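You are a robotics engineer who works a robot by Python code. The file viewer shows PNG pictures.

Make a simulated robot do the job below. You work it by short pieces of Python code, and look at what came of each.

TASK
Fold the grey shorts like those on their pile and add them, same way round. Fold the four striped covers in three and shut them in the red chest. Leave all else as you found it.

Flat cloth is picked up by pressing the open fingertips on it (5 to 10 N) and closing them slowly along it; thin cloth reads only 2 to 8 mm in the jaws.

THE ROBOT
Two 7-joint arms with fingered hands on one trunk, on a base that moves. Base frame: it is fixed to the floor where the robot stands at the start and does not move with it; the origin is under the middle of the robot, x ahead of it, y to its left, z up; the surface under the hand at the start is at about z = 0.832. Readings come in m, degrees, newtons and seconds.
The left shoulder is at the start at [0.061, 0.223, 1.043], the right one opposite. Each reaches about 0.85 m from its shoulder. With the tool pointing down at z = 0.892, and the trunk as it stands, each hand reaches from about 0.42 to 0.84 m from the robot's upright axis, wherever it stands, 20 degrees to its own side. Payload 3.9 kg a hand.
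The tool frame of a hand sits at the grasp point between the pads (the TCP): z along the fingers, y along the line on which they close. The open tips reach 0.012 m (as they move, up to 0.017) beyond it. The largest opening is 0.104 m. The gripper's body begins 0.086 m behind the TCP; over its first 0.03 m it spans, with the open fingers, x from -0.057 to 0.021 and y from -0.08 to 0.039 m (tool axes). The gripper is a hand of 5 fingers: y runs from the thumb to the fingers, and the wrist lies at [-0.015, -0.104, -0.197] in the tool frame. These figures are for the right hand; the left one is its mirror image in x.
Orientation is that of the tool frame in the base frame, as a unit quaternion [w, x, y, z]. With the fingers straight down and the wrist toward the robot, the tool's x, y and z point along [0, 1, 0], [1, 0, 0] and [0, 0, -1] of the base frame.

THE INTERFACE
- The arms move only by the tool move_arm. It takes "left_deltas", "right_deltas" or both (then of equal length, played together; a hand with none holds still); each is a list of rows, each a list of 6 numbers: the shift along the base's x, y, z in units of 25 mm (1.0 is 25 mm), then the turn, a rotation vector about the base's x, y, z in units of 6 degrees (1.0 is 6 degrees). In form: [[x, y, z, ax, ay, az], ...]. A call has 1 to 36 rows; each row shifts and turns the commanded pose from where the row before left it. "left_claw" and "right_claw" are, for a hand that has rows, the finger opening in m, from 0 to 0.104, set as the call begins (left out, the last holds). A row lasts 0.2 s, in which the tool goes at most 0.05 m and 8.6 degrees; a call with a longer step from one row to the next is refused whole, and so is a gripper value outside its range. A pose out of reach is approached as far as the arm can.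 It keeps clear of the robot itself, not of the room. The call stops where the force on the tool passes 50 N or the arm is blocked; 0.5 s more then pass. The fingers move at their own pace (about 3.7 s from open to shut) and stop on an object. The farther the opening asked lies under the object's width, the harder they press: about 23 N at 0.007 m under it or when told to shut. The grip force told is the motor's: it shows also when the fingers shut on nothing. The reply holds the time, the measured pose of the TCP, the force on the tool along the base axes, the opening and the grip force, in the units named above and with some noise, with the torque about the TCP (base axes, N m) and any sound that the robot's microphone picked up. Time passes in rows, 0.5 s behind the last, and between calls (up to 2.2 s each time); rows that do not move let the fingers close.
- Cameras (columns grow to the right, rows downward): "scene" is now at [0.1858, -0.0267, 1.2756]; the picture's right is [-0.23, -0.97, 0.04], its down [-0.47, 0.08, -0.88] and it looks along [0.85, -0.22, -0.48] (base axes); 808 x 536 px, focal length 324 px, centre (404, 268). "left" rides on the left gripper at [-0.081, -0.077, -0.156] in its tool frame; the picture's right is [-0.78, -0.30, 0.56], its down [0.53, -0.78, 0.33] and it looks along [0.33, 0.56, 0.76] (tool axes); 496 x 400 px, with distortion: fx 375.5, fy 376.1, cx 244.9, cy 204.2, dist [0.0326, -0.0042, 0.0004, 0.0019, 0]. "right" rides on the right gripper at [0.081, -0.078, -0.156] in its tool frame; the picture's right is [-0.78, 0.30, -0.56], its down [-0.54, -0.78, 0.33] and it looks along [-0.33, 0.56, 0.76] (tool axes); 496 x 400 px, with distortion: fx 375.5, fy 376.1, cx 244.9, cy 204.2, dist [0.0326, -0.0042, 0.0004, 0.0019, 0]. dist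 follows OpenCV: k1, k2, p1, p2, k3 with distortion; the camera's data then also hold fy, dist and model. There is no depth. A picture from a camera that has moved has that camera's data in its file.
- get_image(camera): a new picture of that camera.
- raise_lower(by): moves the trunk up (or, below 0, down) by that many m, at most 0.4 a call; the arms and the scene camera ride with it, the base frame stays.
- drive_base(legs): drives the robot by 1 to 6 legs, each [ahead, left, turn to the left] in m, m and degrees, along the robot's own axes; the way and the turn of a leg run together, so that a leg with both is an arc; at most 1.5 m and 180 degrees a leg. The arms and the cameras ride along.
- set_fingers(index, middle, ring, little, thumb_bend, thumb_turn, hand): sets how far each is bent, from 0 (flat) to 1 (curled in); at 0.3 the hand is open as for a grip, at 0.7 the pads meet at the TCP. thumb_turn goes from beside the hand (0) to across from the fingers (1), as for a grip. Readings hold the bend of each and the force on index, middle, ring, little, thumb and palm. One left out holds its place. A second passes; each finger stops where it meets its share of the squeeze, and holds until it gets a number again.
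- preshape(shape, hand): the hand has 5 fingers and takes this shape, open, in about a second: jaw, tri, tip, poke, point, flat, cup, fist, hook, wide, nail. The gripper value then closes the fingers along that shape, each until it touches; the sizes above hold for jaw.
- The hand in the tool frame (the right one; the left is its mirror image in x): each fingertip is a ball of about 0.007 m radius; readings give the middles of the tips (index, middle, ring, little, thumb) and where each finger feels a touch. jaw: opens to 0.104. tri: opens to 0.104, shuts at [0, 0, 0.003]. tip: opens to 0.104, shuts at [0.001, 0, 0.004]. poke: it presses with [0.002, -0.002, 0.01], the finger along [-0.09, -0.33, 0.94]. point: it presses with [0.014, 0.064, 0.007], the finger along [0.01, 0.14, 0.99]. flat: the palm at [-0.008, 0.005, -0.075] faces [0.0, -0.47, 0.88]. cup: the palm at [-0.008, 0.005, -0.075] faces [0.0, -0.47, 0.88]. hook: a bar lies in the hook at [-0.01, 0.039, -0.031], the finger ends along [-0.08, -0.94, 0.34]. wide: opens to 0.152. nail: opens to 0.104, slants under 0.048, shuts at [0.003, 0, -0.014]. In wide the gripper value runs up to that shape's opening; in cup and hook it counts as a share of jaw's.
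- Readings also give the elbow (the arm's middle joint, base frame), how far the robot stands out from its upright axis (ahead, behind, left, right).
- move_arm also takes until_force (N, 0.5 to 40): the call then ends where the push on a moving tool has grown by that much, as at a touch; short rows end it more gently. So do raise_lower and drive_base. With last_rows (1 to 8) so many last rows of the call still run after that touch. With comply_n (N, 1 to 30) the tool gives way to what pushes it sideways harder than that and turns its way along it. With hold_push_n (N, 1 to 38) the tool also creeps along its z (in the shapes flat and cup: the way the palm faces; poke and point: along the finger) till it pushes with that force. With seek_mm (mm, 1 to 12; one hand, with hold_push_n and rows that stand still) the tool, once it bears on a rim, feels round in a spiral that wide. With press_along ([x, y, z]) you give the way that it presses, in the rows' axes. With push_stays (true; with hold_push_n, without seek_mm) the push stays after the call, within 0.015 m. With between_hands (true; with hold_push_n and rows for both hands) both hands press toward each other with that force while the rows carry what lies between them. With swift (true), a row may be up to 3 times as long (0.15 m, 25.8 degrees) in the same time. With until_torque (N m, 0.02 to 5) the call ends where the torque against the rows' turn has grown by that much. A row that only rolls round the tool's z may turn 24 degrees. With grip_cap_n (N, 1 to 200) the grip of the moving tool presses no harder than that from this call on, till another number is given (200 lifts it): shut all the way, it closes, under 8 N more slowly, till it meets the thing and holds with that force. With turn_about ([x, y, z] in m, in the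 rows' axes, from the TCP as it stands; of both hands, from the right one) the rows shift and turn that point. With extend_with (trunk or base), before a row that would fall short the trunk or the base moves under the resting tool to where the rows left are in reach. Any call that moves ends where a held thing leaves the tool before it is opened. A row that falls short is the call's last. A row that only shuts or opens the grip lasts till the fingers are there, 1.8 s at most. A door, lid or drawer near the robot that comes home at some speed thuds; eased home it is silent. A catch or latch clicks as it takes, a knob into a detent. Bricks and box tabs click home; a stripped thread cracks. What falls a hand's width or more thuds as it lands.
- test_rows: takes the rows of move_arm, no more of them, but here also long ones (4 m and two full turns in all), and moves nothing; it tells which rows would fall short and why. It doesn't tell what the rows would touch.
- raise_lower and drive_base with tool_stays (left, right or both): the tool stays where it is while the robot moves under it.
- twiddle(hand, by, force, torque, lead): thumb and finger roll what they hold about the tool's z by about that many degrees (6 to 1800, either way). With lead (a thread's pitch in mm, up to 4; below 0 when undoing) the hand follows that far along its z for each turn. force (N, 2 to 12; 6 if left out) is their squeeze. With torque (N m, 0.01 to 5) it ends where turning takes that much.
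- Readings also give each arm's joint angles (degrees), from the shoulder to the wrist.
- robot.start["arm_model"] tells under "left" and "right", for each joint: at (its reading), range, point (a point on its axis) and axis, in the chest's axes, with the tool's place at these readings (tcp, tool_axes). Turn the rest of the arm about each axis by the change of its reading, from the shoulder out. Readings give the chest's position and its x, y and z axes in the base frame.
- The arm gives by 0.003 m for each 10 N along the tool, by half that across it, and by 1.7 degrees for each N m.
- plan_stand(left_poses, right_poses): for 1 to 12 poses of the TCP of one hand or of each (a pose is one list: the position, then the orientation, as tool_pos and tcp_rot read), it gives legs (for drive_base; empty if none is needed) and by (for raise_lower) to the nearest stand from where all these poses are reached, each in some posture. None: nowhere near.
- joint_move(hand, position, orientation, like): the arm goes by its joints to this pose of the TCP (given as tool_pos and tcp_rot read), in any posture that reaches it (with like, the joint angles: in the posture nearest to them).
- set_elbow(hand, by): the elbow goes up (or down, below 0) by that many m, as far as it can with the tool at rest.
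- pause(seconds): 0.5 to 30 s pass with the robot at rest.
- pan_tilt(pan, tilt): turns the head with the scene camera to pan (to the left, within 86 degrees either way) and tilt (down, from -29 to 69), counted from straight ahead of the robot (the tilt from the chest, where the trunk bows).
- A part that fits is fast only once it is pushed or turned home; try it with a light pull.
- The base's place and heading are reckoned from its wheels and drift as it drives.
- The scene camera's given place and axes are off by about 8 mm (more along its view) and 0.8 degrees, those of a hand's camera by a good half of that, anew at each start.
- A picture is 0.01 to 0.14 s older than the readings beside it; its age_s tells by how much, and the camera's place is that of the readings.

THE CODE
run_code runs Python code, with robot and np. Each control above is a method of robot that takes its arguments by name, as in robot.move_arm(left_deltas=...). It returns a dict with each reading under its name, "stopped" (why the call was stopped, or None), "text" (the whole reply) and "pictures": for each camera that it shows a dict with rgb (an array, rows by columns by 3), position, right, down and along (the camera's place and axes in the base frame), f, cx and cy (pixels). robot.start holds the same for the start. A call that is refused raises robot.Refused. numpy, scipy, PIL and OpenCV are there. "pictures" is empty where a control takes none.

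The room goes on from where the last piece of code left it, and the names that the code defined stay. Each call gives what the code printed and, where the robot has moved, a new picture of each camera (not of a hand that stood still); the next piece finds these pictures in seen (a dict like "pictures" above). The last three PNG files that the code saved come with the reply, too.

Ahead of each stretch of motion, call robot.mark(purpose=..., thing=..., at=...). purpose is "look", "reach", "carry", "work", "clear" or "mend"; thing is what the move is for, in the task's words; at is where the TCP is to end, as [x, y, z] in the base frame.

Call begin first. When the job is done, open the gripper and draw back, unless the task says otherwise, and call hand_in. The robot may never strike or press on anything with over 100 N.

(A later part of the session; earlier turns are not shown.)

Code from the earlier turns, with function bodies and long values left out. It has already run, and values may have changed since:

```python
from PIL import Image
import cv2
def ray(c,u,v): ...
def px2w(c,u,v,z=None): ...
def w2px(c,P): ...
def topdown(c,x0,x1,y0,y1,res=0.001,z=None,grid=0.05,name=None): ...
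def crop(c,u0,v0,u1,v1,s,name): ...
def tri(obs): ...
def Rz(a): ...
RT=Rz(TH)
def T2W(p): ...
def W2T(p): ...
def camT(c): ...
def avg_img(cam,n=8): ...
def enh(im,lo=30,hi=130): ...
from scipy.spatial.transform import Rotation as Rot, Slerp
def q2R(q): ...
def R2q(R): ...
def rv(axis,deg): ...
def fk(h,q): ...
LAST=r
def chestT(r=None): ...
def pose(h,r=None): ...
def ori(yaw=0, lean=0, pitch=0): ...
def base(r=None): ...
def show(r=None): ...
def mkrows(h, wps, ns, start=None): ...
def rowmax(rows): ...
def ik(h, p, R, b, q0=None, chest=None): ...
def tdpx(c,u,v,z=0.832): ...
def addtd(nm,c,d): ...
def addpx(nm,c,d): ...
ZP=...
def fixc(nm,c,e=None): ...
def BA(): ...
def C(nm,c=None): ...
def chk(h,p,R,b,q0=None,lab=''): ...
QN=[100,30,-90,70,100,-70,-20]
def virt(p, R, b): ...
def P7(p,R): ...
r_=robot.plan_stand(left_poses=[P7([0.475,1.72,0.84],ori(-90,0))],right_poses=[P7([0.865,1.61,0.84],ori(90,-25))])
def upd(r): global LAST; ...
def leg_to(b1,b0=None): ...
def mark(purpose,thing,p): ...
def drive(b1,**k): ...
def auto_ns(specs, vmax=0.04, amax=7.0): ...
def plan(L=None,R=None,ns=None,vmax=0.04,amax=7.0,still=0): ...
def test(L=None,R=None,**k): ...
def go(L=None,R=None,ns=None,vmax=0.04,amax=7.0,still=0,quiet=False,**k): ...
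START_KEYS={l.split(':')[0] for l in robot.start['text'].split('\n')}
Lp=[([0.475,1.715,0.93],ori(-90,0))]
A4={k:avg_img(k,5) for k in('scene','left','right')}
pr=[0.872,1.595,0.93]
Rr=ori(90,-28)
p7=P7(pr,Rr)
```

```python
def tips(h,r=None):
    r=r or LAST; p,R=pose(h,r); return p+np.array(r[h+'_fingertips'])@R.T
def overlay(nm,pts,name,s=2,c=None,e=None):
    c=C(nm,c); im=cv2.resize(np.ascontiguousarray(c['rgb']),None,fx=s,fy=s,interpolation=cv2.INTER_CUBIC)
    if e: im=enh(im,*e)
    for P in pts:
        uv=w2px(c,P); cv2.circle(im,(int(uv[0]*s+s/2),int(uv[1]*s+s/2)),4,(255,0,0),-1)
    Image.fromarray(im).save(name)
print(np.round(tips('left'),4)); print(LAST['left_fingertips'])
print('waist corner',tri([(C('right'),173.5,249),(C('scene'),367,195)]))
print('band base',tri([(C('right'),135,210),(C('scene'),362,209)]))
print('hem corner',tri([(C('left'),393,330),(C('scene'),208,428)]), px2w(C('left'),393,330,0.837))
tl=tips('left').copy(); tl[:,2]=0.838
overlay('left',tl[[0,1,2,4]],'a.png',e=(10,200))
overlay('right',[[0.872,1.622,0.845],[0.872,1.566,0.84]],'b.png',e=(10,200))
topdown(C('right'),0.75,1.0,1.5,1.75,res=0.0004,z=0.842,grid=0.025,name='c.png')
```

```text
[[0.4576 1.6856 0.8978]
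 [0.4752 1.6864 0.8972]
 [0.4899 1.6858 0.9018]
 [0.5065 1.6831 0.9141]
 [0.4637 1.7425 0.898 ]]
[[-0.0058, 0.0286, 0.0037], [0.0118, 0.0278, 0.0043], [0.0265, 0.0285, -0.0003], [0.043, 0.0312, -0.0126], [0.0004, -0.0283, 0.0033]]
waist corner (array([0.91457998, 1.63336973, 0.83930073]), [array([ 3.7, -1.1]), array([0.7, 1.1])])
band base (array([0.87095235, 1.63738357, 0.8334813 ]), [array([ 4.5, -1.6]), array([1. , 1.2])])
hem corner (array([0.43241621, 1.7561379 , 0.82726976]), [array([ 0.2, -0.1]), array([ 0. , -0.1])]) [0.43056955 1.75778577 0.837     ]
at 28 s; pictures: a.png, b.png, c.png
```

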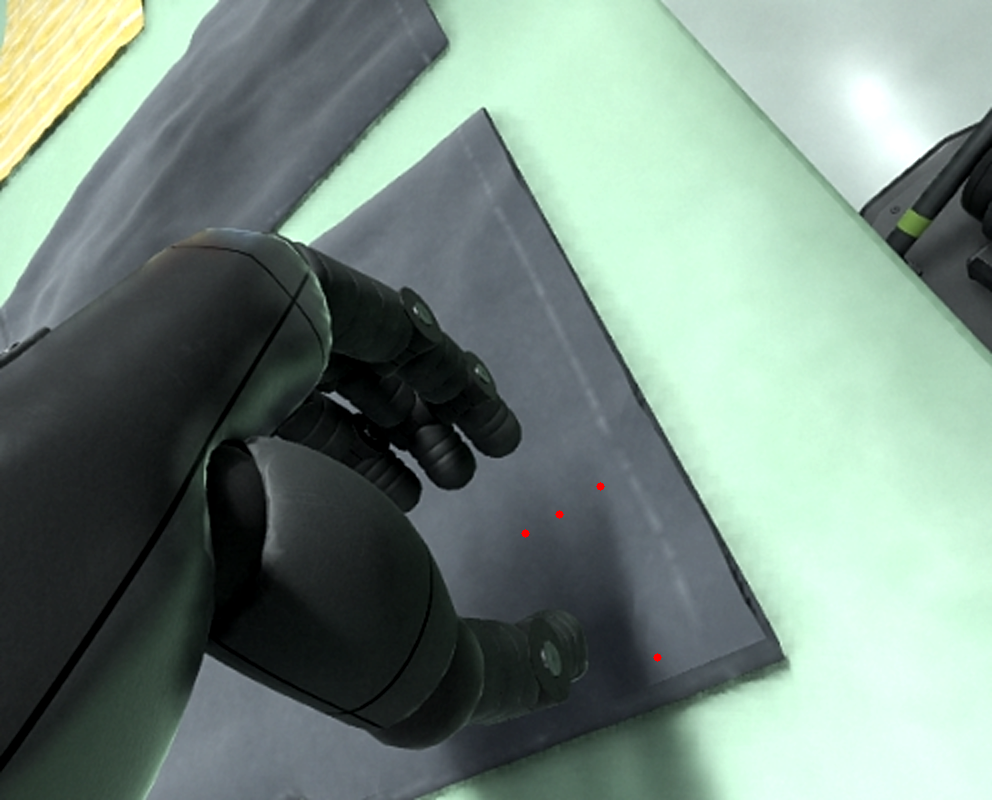

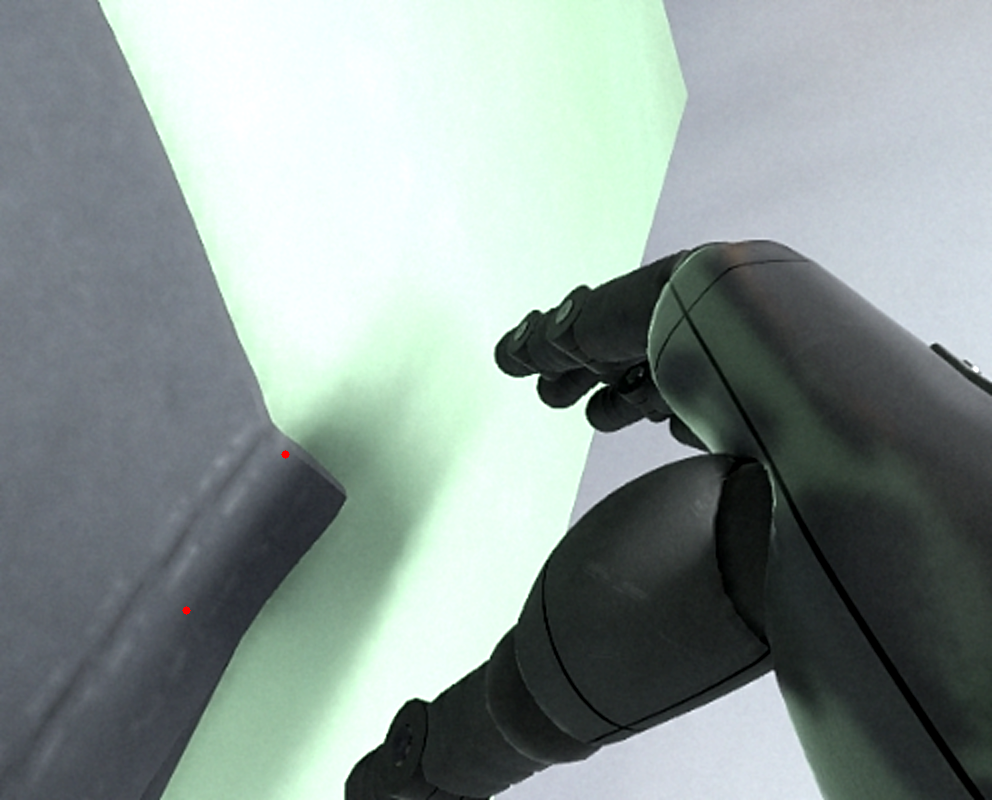

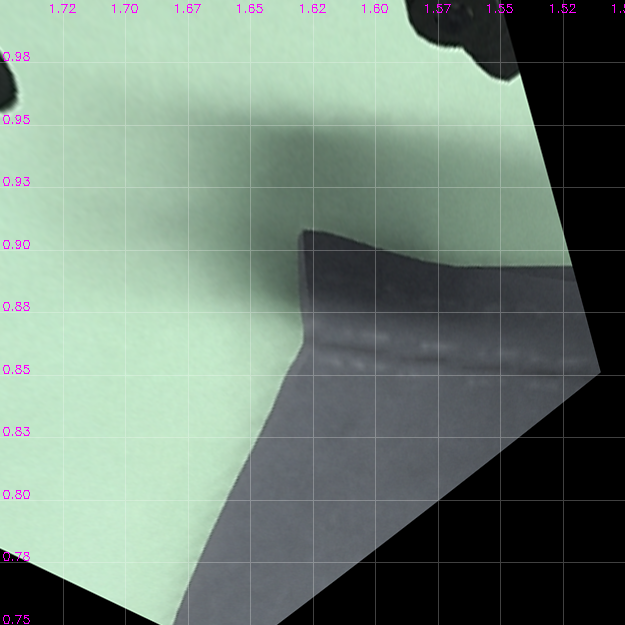

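```python
mark('reach','grey shorts',[0.465,1.712,0.848])
go(L=[([0.465,1.712,0.857],ori(-90,0))],R=[([0.868,1.595,0.860],ori(90,-28,3))],ns=[11],right_claw=0.042)
Z6=[[0.]*6]
def extra(r):
    e=[l for l in r['text'].split('\n') if (':' not in l or l.split(':')[0] not in START_KEYS) and 'joints allow' not in l]
    if e: print('  >>',e)
r=upd(robot.move_arm(left_deltas=Z6*7,right_deltas=Z6*7,hold_push_n=7,press_along=[0,0,-1])); show(); extra(r)
print(np.round(tips('left'),4)); print(np.round(tips('right'),4))
```

```text
t 31.6 stopped None base [0.141 1.502 7.7  ]
  left [0.4651 1.7118 0.8574] y [ 0. -1.  0.] z [-0. -0. -1.] F [-0.1 -0.1  0.1] w 0.0416 gf 0.0 ff [0.0, 0.0, 0.0, 0.0, 0.0, 0.0] elb [0.28 2.04 1.04] q [97.4, 66.4, -83.9, 126.5, 115.4, -64.8, -42.7]
  right [0.8676 1.594  0.8597] y [-0.02  1.    0.04] z [ 0.47  0.05 -0.88] F [-0.3 -0.1  0.2] w 0.0418 gf 0.0 ff [0.0, 0.0, 0.0, 0.0, 0.0, 0.0] elb [0.56 1.28 1.02] q [96.2, 12.8, -81.2, 49.7, 97.8, -48.5, -61.6]
  >> ["left joints allow a turn about the tool's z of: [170.0, -50.0]", "right joints allow a turn about the tool's z of: [20.0, -20.0]"]
t 33.4 stopped None base [0.141 1.502 7.7  ]
  left [0.4652 1.7112 0.8391] y [ 0. -1.  0.] z [-0. -0. -1.] F [ 0.  -0.1  0. ] w 0.0416 gf 0.2 ff [0.0, 0.0, 0.0, 0.0, 0.0, 0.0] elb [0.28 2.04 1.03] q [95.0, 66.4, -84.9, 126.5, 113.1, -62.9, -43.7]
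  right [0.8678 1.5936 0.8398] y [-0.02  1.    0.04] z [ 0.47  0.05 -0.88] F [-0.2  0.1  0.1] w 0.0418 gf 0.1 ff [0.1, 0.0, 0.0, 0.0, 0.1, 0.0] elb [0.56 1.28 1.01] q [94.2, 12.7, -81.0, 49.5, 97.1, -47.0, -62.5]
  >> ['left_mean force: [0.03, -0.18, 0.0]', 'right_mean force: [-0.24, 0.12, 0.08]']
[[0.4594 1.6825 0.8355]
 [0.477  1.6834 0.8348]
 [0.4917 1.6827 0.8394]
 [0.5083 1.6801 0.8516]
 [0.4655 1.7394 0.8357]]
[[0.8633 1.6223 0.8349]
 [0.8787 1.6218 0.8433]
 [0.8911 1.6227 0.8534]
 [0.8998 1.6239 0.8716]
 [0.87   1.564  0.8359]]
at 33 s; pictures: scene, right, left
```

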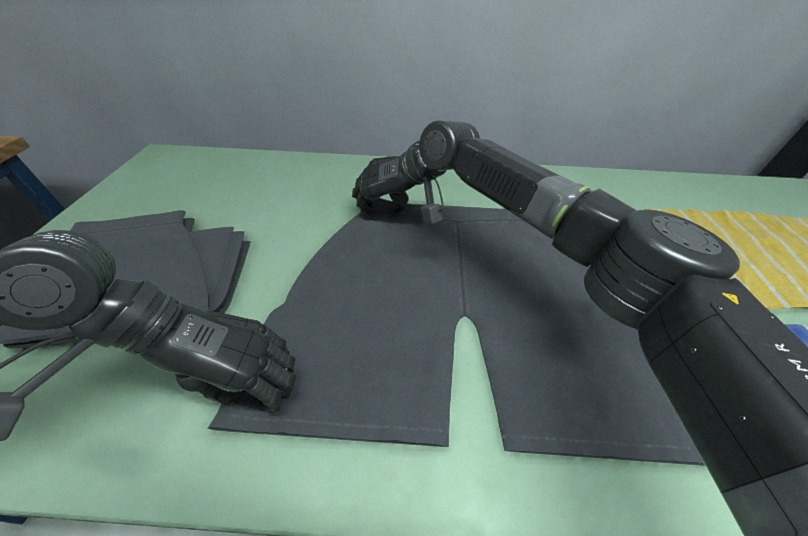

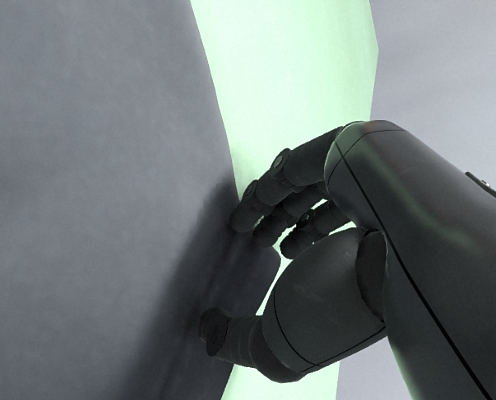

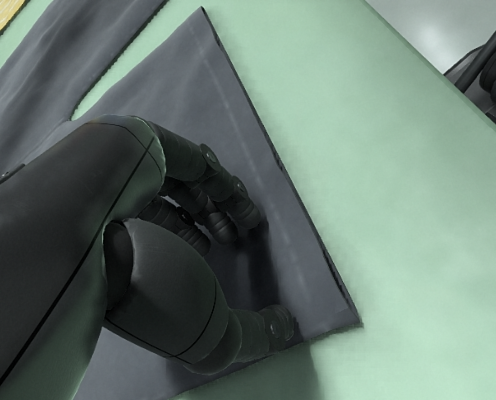

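```python
r=upd(robot.move_arm(left_deltas=Z6*7,right_deltas=Z6*7,hold_push_n=7,press_along=[0,0,-1])); show(); extra(r)
print(np.round(tips('left'),4)); print(np.round(tips('right'),4))
```

```text
t 35.3 stopped None base [0.141 1.502 7.7  ]
  left [0.4648 1.711  0.8333] y [ 0.   -1.    0.01] z [-0.   -0.01 -1.  ] F [ 0.2 -0.1  6.1] w 0.0416 gf 0.2 ff [0.1, 0.0, 0.0, 0.1, 0.0, 0.0] elb [0.28 2.04 1.03] q [93.9, 66.4, -85.2, 126.2, 112.6, -62.1, -44.4]
  right [0.8672 1.5944 0.8344] y [-0.02  1.    0.05] z [ 0.47  0.05 -0.88] F [-0.9 -1.   8.6] w 0.0388 gf 0.1 ff [0.1, 0.0, 0.0, 0.0, 0.0, 0.0] elb [0.56 1.28 1.01] q [93.4, 12.4, -80.9, 49.1, 96.8, -46.3, -62.9]
  >> ['left_mean force: [-0.19, -0.12, 4.46]', 'right_mean force: [-0.72, -0.01, 5.07]']
[[0.459  1.6824 0.8298]
 [0.4766 1.6832 0.8292]
 [0.4913 1.6826 0.8338]
 [0.5079 1.68   0.8461]
 [0.4647 1.7389 0.8296]]
[[0.8632 1.621  0.8296]
 [0.8781 1.6226 0.838 ]
 [0.8904 1.6235 0.8482]
 [0.8991 1.6245 0.8664]
 [0.8709 1.5661 0.8302]]
at 35 s; pictures: scene, right, left
```

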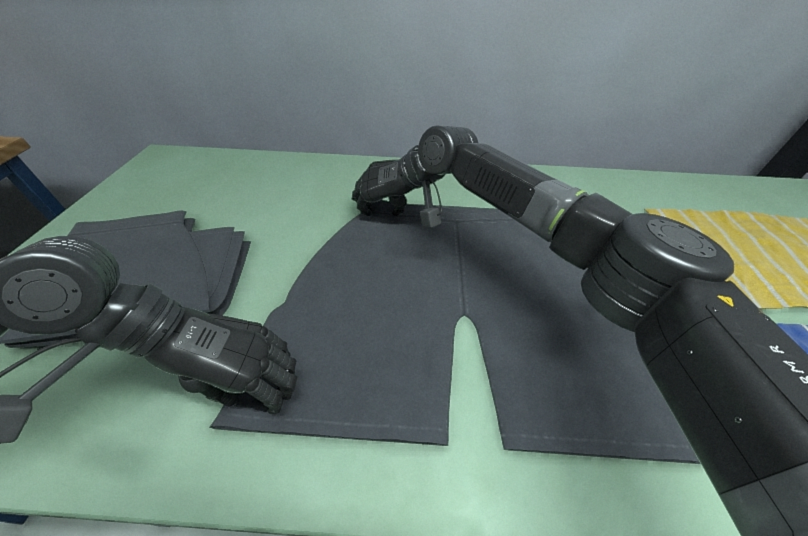

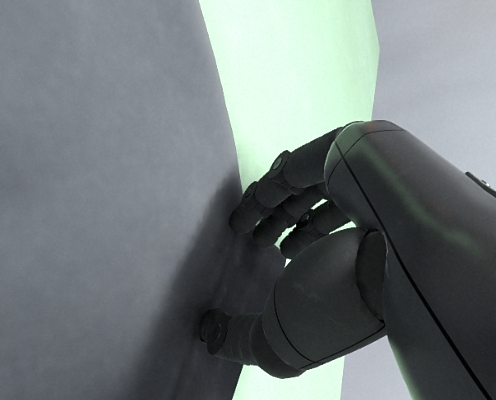

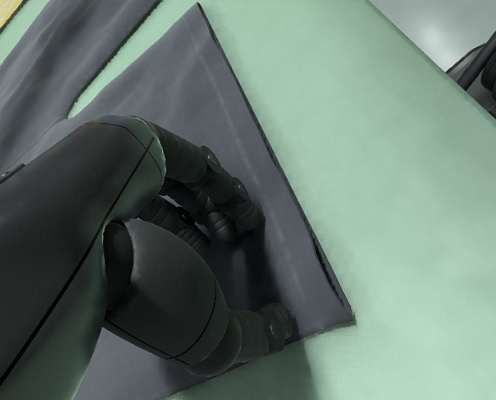

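```python
ZT=0.821
for k,(z,s) in list(ZP.items()):
    if not k.startswith('c') or k=='cr': ZP[k]=(z-0.011,s)
PT=BA()
for k,v in PT.items(): print(k,np.round(v,4))
topdown(C('scene',A4['scene']),0.35,1.0,1.05,2.2,res=0.001,z=0.827,grid=0.05,name='a.png')
overlay('scene',list(tips('left'))+list(tips('right')),'b.png',s=2,e=(0,170))
```

```text
scene [-2.8 -1.   3.5] [-0.29  0.57 -0.28]
left [-2.5  2.5 -1.5] [-0.06 -0.51  0.45]
right [ 2.6  2.8 -0.9] [ 0.03  0.25 -0.28]
rms px 0.3616701477763627
bfl [0.6379 1.0301 0.8246]
bfr [0.639  0.578  0.8241]
c1 [0.4102 0.2742 0.9188]
c2 [0.7725 0.2741 0.9167]
c3 [ 0.7653 -0.2345  0.9209]
cr [0.6245 1.4375 0.8239]
jn [0.8572 1.4389 0.8278]
lhi [0.4319 1.4708 0.8268]
lho [0.4337 1.7552 0.8261]
lw [0.9094 1.6326 0.8471]
rhi [0.4337 1.404  0.8256]
rho [0.4377 1.1185 0.8271]
rw [0.924  1.24   0.8289]
yfr [0.9325 0.5626 0.8249]
ynl [0.6787 1.0311 0.8235]
ynr [0.667  0.575  0.8244]
at 35 s; pictures: a.png, b.png
```

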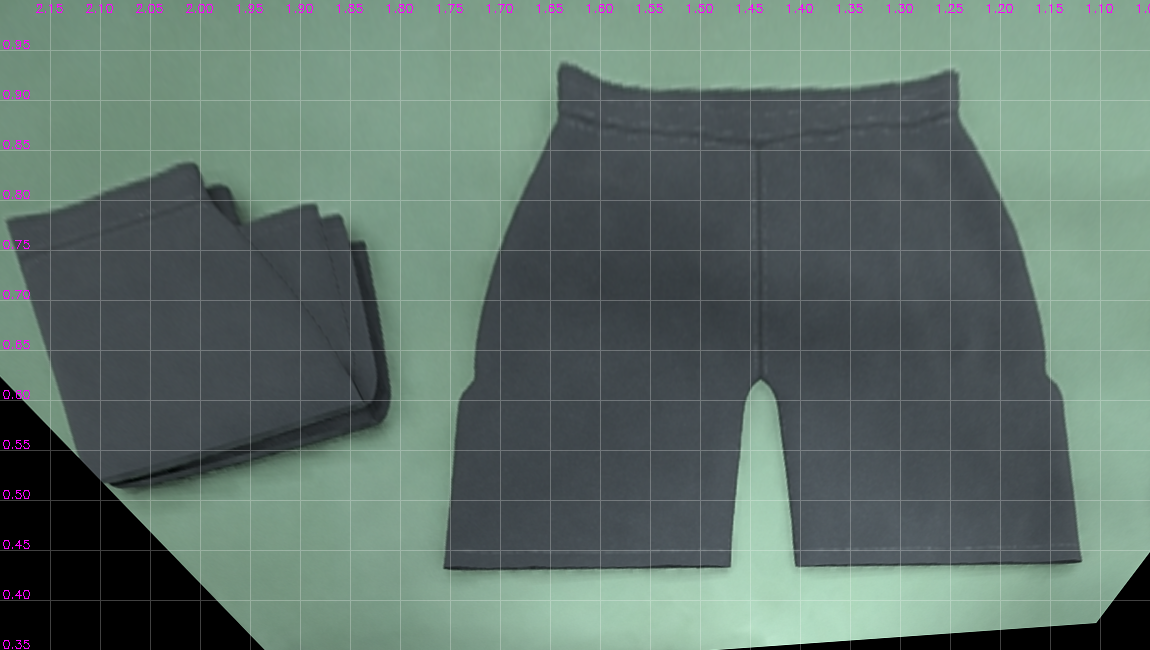

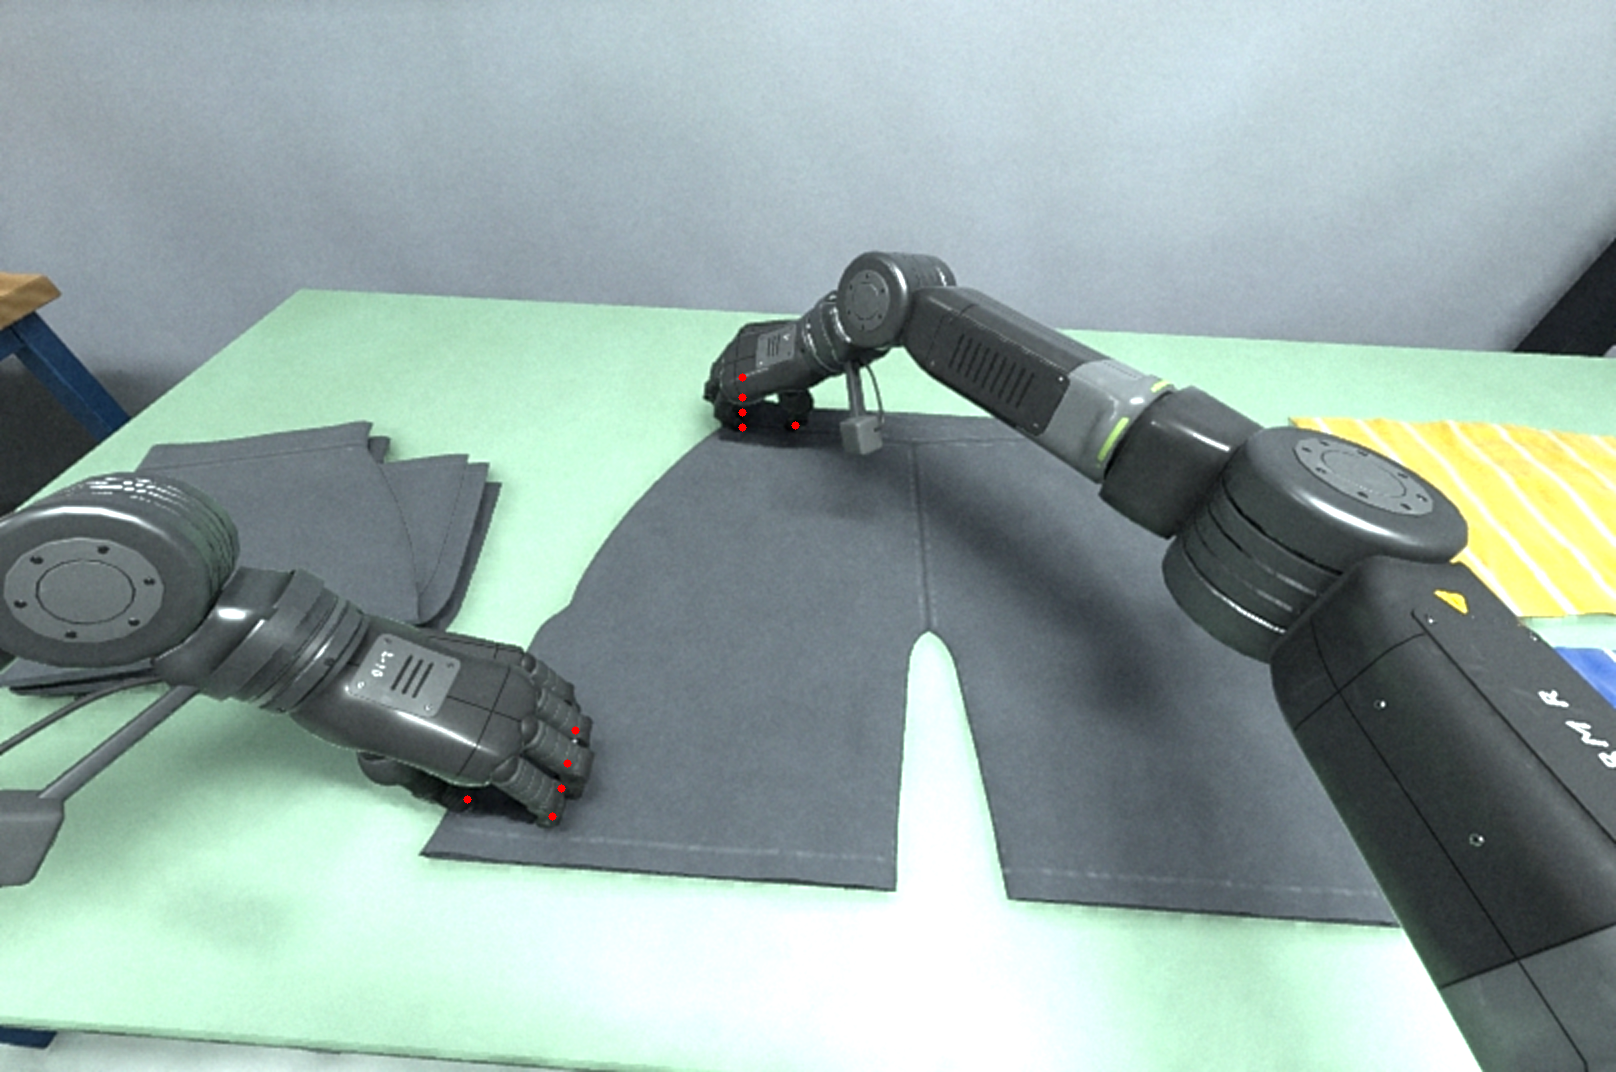

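```python
def lin(d,n,still=0):
    return [[float(x) for x in T2W(np.asarray(d,float))/0.025/n]+[0.,0.,0.]]*n+Z6*still
mark('work','grey shorts',[0.465,1.694,0.834])
r=upd(robot.move_arm(left_deltas=lin([0,-0.017,0],6,4),right_deltas=lin([0,-0.016,0],6,4),left_claw=0,right_claw=0,hold_push_n=6,press_along=[0,0,-1])); show(); extra(r)
print(np.round(tips('left'),4)); print(np.round(tips('right'),4))
```

```text
t 37.8 stopped None base [0.141 1.502 7.7  ]
  left [0.4659 1.6942 0.8336] y [ 0. -1.  0.] z [ 0. -0. -1.] F [ 2.  -0.3  6. ] w 0.0 gf 22.9 ff [0.0, 0.0, 0.0, 0.1, 0.1, 0.1] elb [0.29 2.04 1.03] q [94.1, 63.7, -85.2, 127.1, 110.4, -61.2, -40.5]
  right [0.8668 1.579  0.8357] y [-0.03  1.    0.04] z [ 0.47  0.05 -0.88] F [-0.8  1.   6.5] w 0.0 gf 22.9 ff [0.0, 0.0, 0.1, 0.0, 0.0, 0.0] elb [0.56 1.27 1.01] q [93.1, 15.1, -80.1, 51.7, 96.8, -47.0, -63.2]
  >> ['left_mean force: [0.96, -1.39, 5.94]', 'right_mean force: [-0.93, 1.62, 5.99]']
[[0.46   1.6906 0.8291]
 [0.4764 1.6894 0.8295]
 [0.4934 1.6934 0.8333]
 [0.509  1.6918 0.8457]
 [0.4664 1.7057 0.8296]]
[[0.8626 1.5902 0.8296]
 [0.8755 1.5849 0.8338]
 [0.8905 1.5793 0.8479]
 [0.8988 1.5807 0.8674]
 [0.8655 1.572  0.8307]]
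at 38 s; pictures: scene, right, left
```

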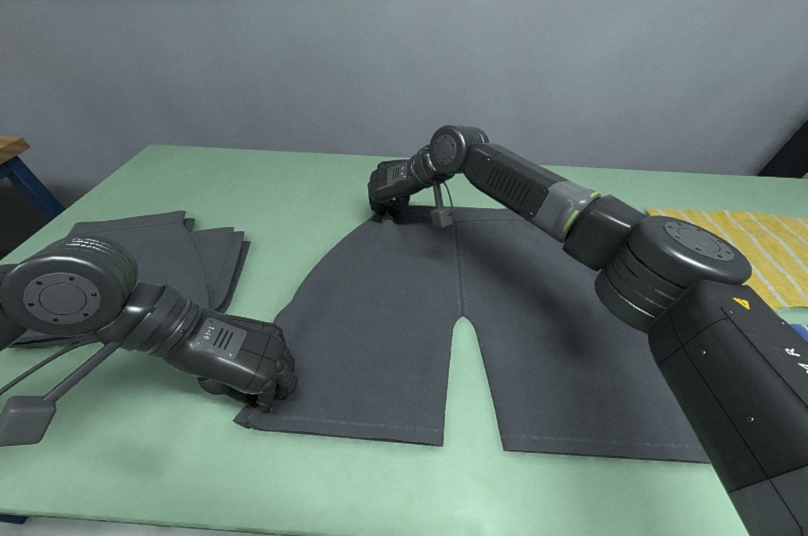

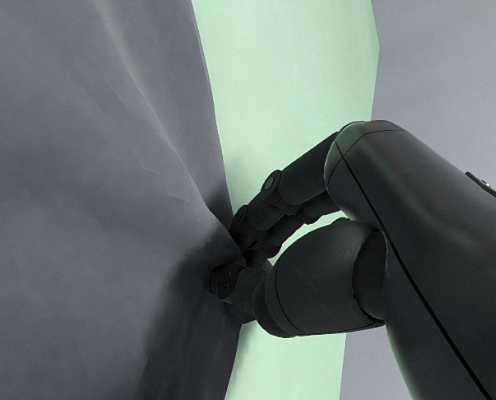

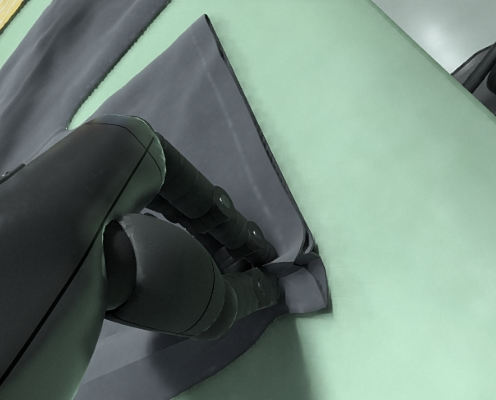

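```python
b1=(0.14,1.20,17.7)
L1=[([0.468,1.672,0.885],ori(-91,0)),([0.474,1.575,0.985],ori(-95,0,-5))]
R1=[([0.869,1.568,0.868],ori(89,-28,3)),([0.874,1.520,0.915],ori(85,-28,5))]
L3=[virt([0.465,1.25,0.93],ori(-90,0,-18),b1),virt([0.465,1.205,0.85],ori(-90,0,-25),b1)]
R3=[virt([0.868,1.325,0.89],ori(90,-28,12),b1),virt([0.868,1.31,0.85],ori(90,-28,15),b1)]
test(L=L1+L3,R=R1+R3,vmax=0.03)
mark('work','grey shorts',L1[-1][0])
go(L=L1,R=R1,ns=[4,6])
```

```text
TEST every row is in reach
left fingertips at the last pose, as now bent (base frame): [[0.965, 1.175, 0.842], [0.978, 1.165, 0.841], [0.994, 1.157, 0.847], [1.004, 1.144, 0.857], [0.978, 1.183, 0.849]]
right fingertips at the last pose, as now bent (base frame): [[1.371, 1.059, 0.842], [1.38, 1.047, 0.845], [1.389, 1.034, 0.858], [1.396, 1.028, 0.877], [1.366, 1.041, 0.84]]
t 40.9 stopped None base [0.141 1.502 7.7  ]
  left [0.4732 1.5756 0.9815] y [-0.08 -0.99 -0.09] z [ 0.    0.09 -1.  ] F [ 0.6 -0.3 -0.6] w 0.0 gf 22.8 ff [0.1, 0.0, 0.0, 0.1, 0.1, 0.1] elb [0.41 1.94 1.12] q [114.6, 35.8, -77.7, 117.3, 120.4, -72.3, -18.3]
  right [0.8748 1.5188 0.9103] y [0.05 1.   0.08] z [ 0.47  0.05 -0.88] F [-0.9  0.3 -0.2] w 0.0 gf 22.6 ff [0.0, 0.0, 0.0, 0.0, 0.0, 0.0] elb [0.55 1.22 1.04] q [98.3, 23.7, -76.7, 58.5, 96.5, -52.8, -57.6]
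  >> ["left joints allow a turn about the tool's z of: [160.0, -210.0]", "right joints allow a turn about the tool's z of: [170.0, -30.0]"]
at 41 s; pictures: scene, right, left
```

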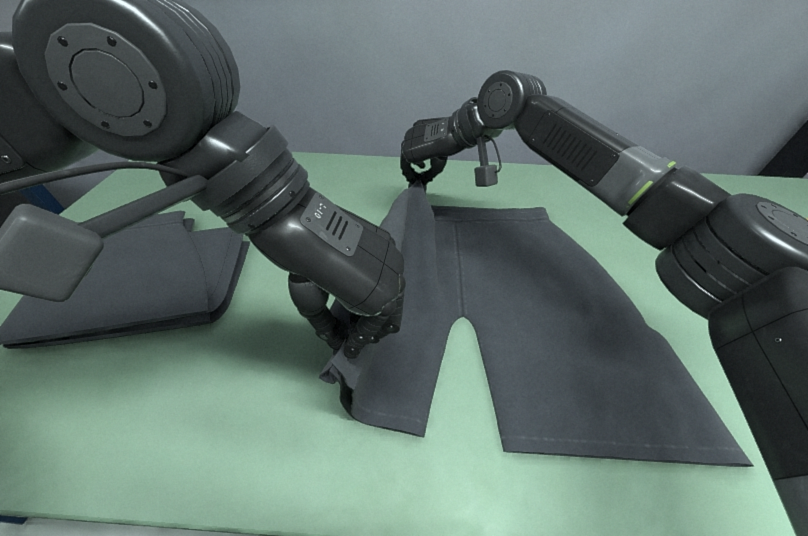

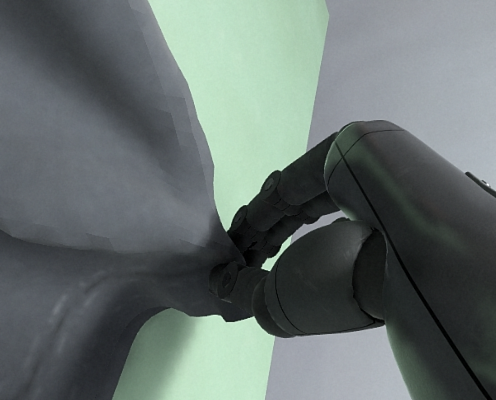

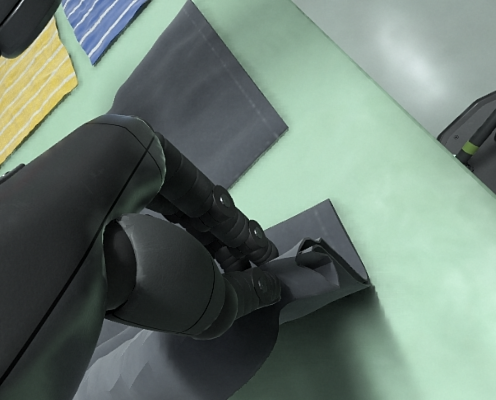

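```python
mark('work','grey shorts',[0.457,1.33,0.98])
drive(b1); show()
```

```text
t 43.5 stopped None base [ 0.146  1.197 18.7  ]
  left [0.4602 1.3303 0.9821] y [ 0.09 -0.99 -0.09] z [-0.01  0.09 -1.  ] F [ 0.6 -0.2 -0.7] w 0.0 gf 23.1 ff [0.0, 0.1, 0.0, 0.0, 0.0, 0.0] elb [0.33 1.68 1.12] q [114.7, 35.6, -77.6, 117.2, 120.4, -72.5, -18.6]
  right [0.865  1.3483 0.9108] y [-0.14  0.99  0.08] z [ 0.45  0.13 -0.88] F [-1.1  0.1 -0.2] w 0.0 gf 23.0 ff [0.1, 0.1, 0.1, 0.1, 0.1, 0.1] elb [0.6  0.99 1.04] q [98.3, 23.7, -76.7, 58.6, 96.5, -52.8, -57.6]
at 44 s; pictures: scene, right, left
```

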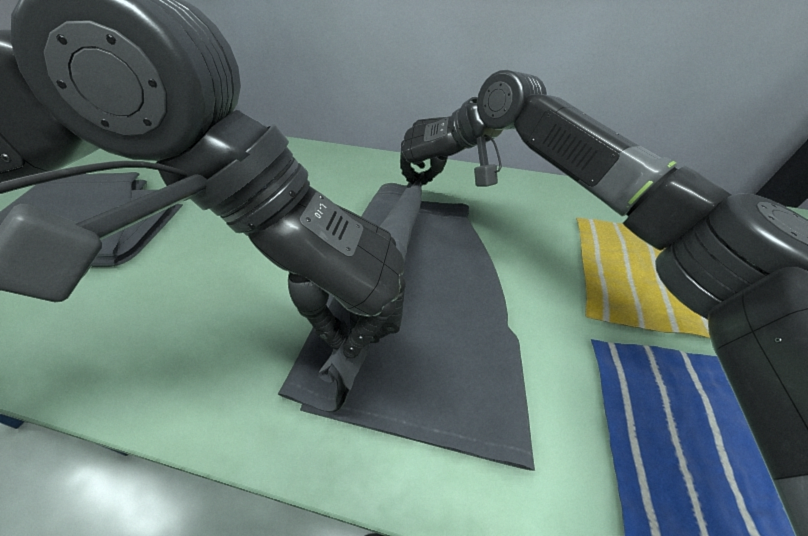

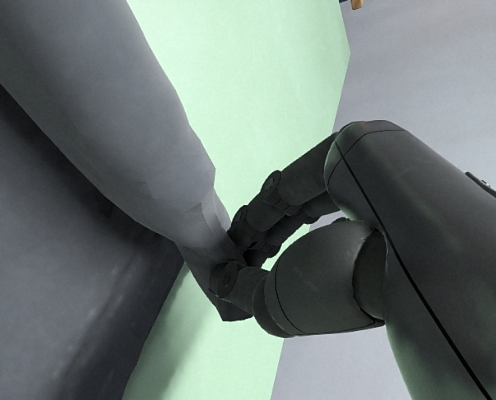

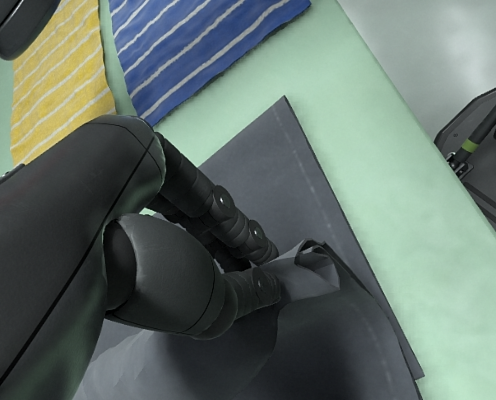

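```python
topdown(C('scene'),0.35,1.05,1.0,1.7,res=0.0008,z=0.827,grid=0.05,name='a.png')
crop({'rgb':enh(seen['scene']['rgb'],10,150)},260,150,560,480,3,'b.png')
```

```text
at 44 s; pictures: a.png, b.png
```

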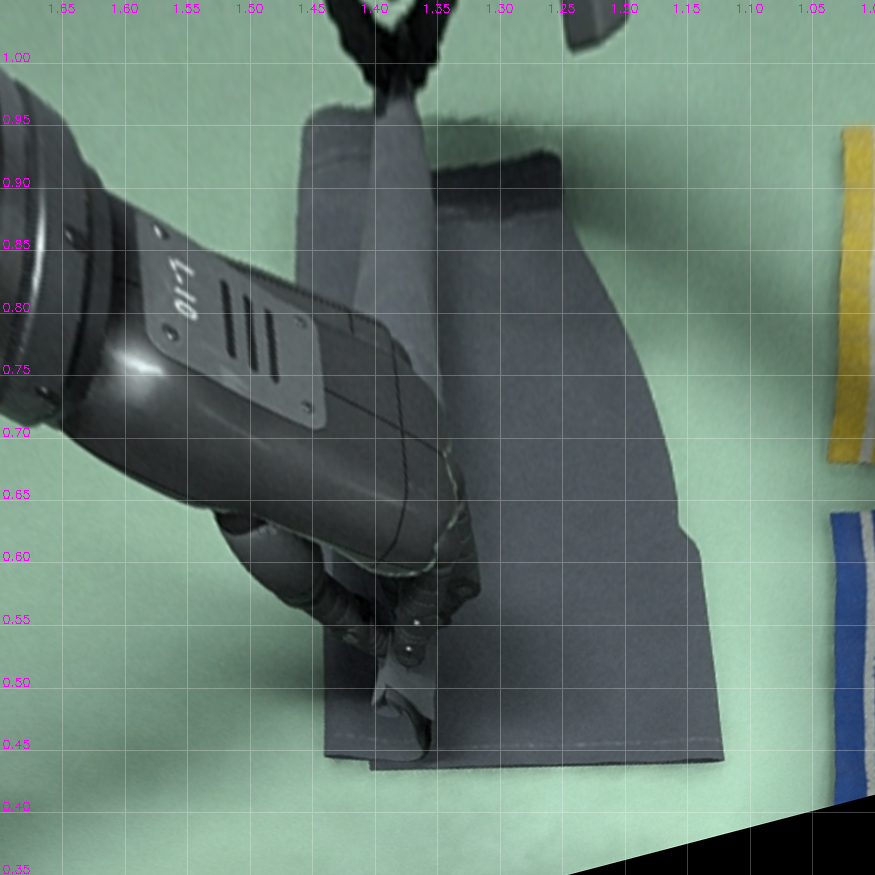

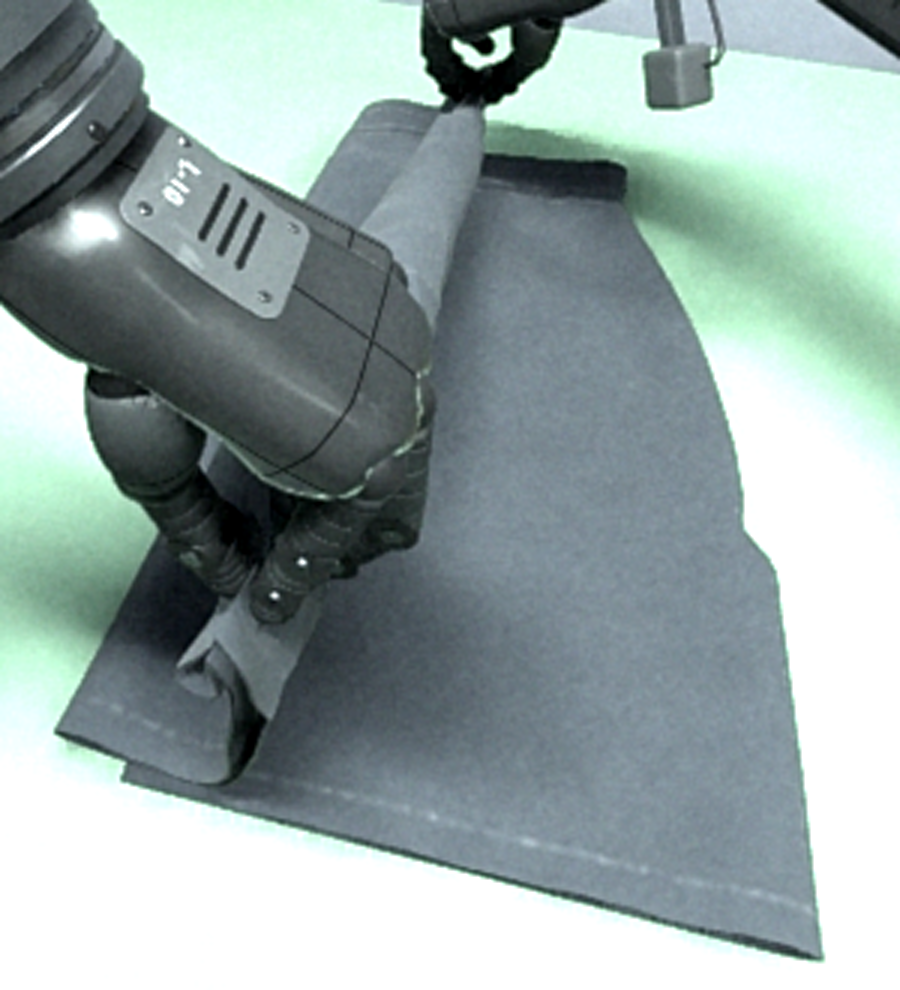

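```python
L3=[([0.463,1.25,0.935],ori(-88,0,-18)),([0.464,1.192,0.862],ori(-90,0,-30))]
R3=[([0.867,1.325,0.89],ori(93,-28,11)),([0.868,1.305,0.860],ori(90,-28,17))]
test(L=L3,R=R3,ns=[5,6])
mark('work','grey shorts',L3[-1][0])
go(L=L3,R=R3,ns=[5,6])
topdown(C('scene'),0.35,1.05,1.0,1.7,res=0.0008,z=0.83,grid=0.05,name='a.png')
```

```text
TEST every row is in reach
left fingertips at the last pose, as now bent (base frame): [[0.87, 0.934, 0.857], [0.885, 0.926, 0.856], [0.902, 0.921, 0.862], [0.914, 0.909, 0.872], [0.881, 0.943, 0.865]]
right fingertips at the last pose, as now bent (base frame): [[1.293, 0.897, 0.856], [1.304, 0.889, 0.86], [1.316, 0.877, 0.873], [1.322, 0.872, 0.892], [1.29, 0.881, 0.854]]
t 46.9 stopped None base [ 0.146  1.196 18.8  ]
  left [0.4639 1.1919 0.8627] y [ 0.   -0.87 -0.5 ] z [ 0.    0.5  -0.87] F [ 1.8  0.2 -0.4] w 0.0 gf 23.1 ff [0.0, 0.1, 0.0, 0.0, 0.0, 0.0] elb [0.45 1.48 1.12] q [114.4, -4.6, -93.2, 103.5, 102.8, -75.5, -1.8]
  right [0.8673 1.3052 0.8599] y [-0.14  0.96  0.26] z [ 0.45  0.3  -0.84] F [-1.7 -0.5 -0.2] w 0.0 gf 22.8 ff [0.1, 0.0, 0.0, 0.0, 0.0, 0.0] elb [0.59 0.93 0.98] q [85.8, 33.7, -69.3, 66.7, 102.5, -43.5, -67.3]
  >> ["left joints allow a turn about the tool's z of: [80.0, -60.0]", "right joints allow a turn about the tool's z of: [20.0, -60.0]"]
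at 47 s; pictures: scene, right, left, a.png
```

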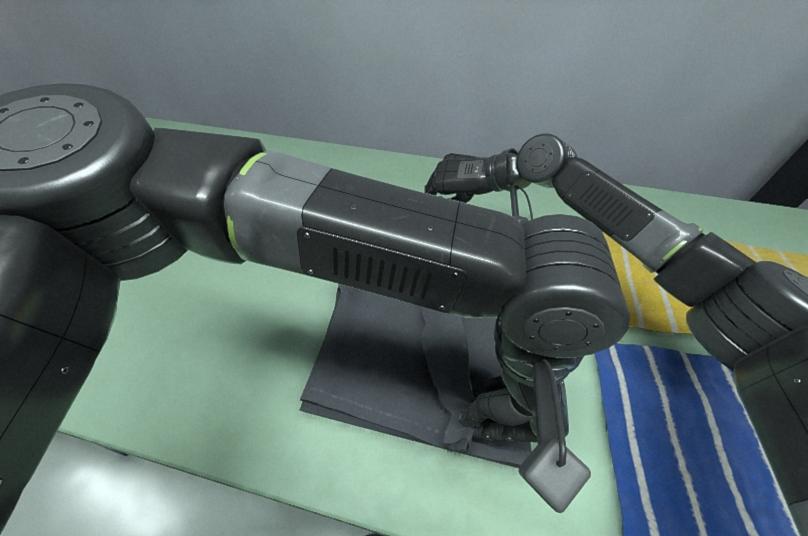

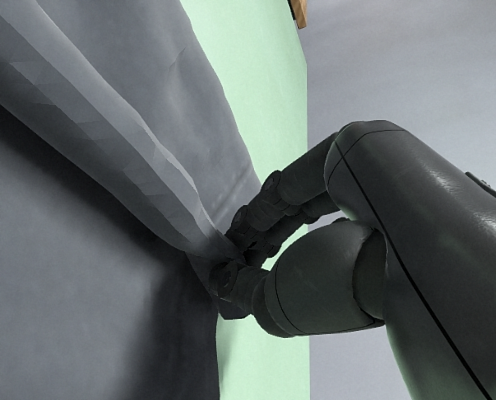

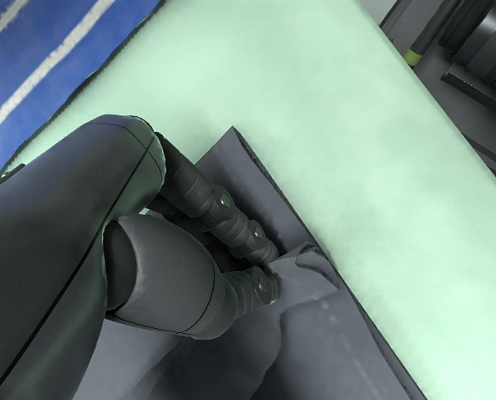

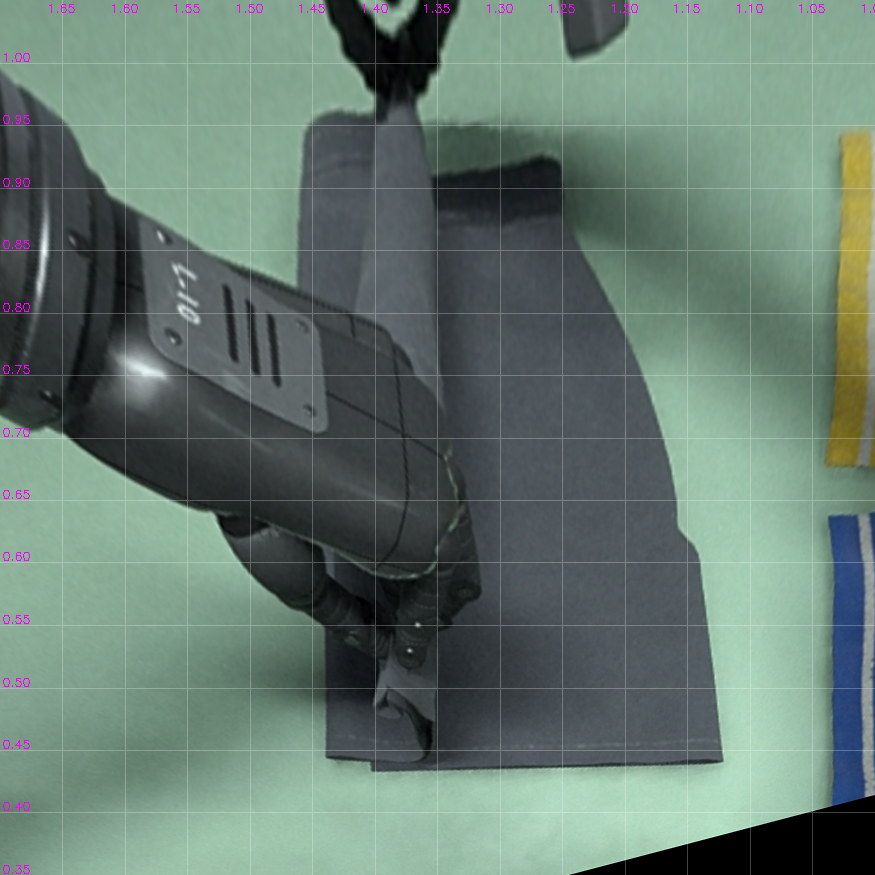

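```python
def snap(nm,n=3): return avg_img(nm,n)
def CS(nm,n=3): return C(nm,snap(nm,n))
def E(c,lo=10,hi=150):
    d=dict(c); d['rgb']=enh(c['rgb'],lo,hi); return d
c=CS('scene',6)
topdown(E(c),0.35,0.75,1.05,1.5,res=0.0005,z=0.832,grid=0.05,name='a.png')
crop(E(snap('left',6),0,150),0,0,496,400,2,'b.png')
crop(E(snap('right',6),20,190),0,0,496,400,2,'c.png')
```

```text
at 47 s; pictures: a.png, b.png, c.png
```

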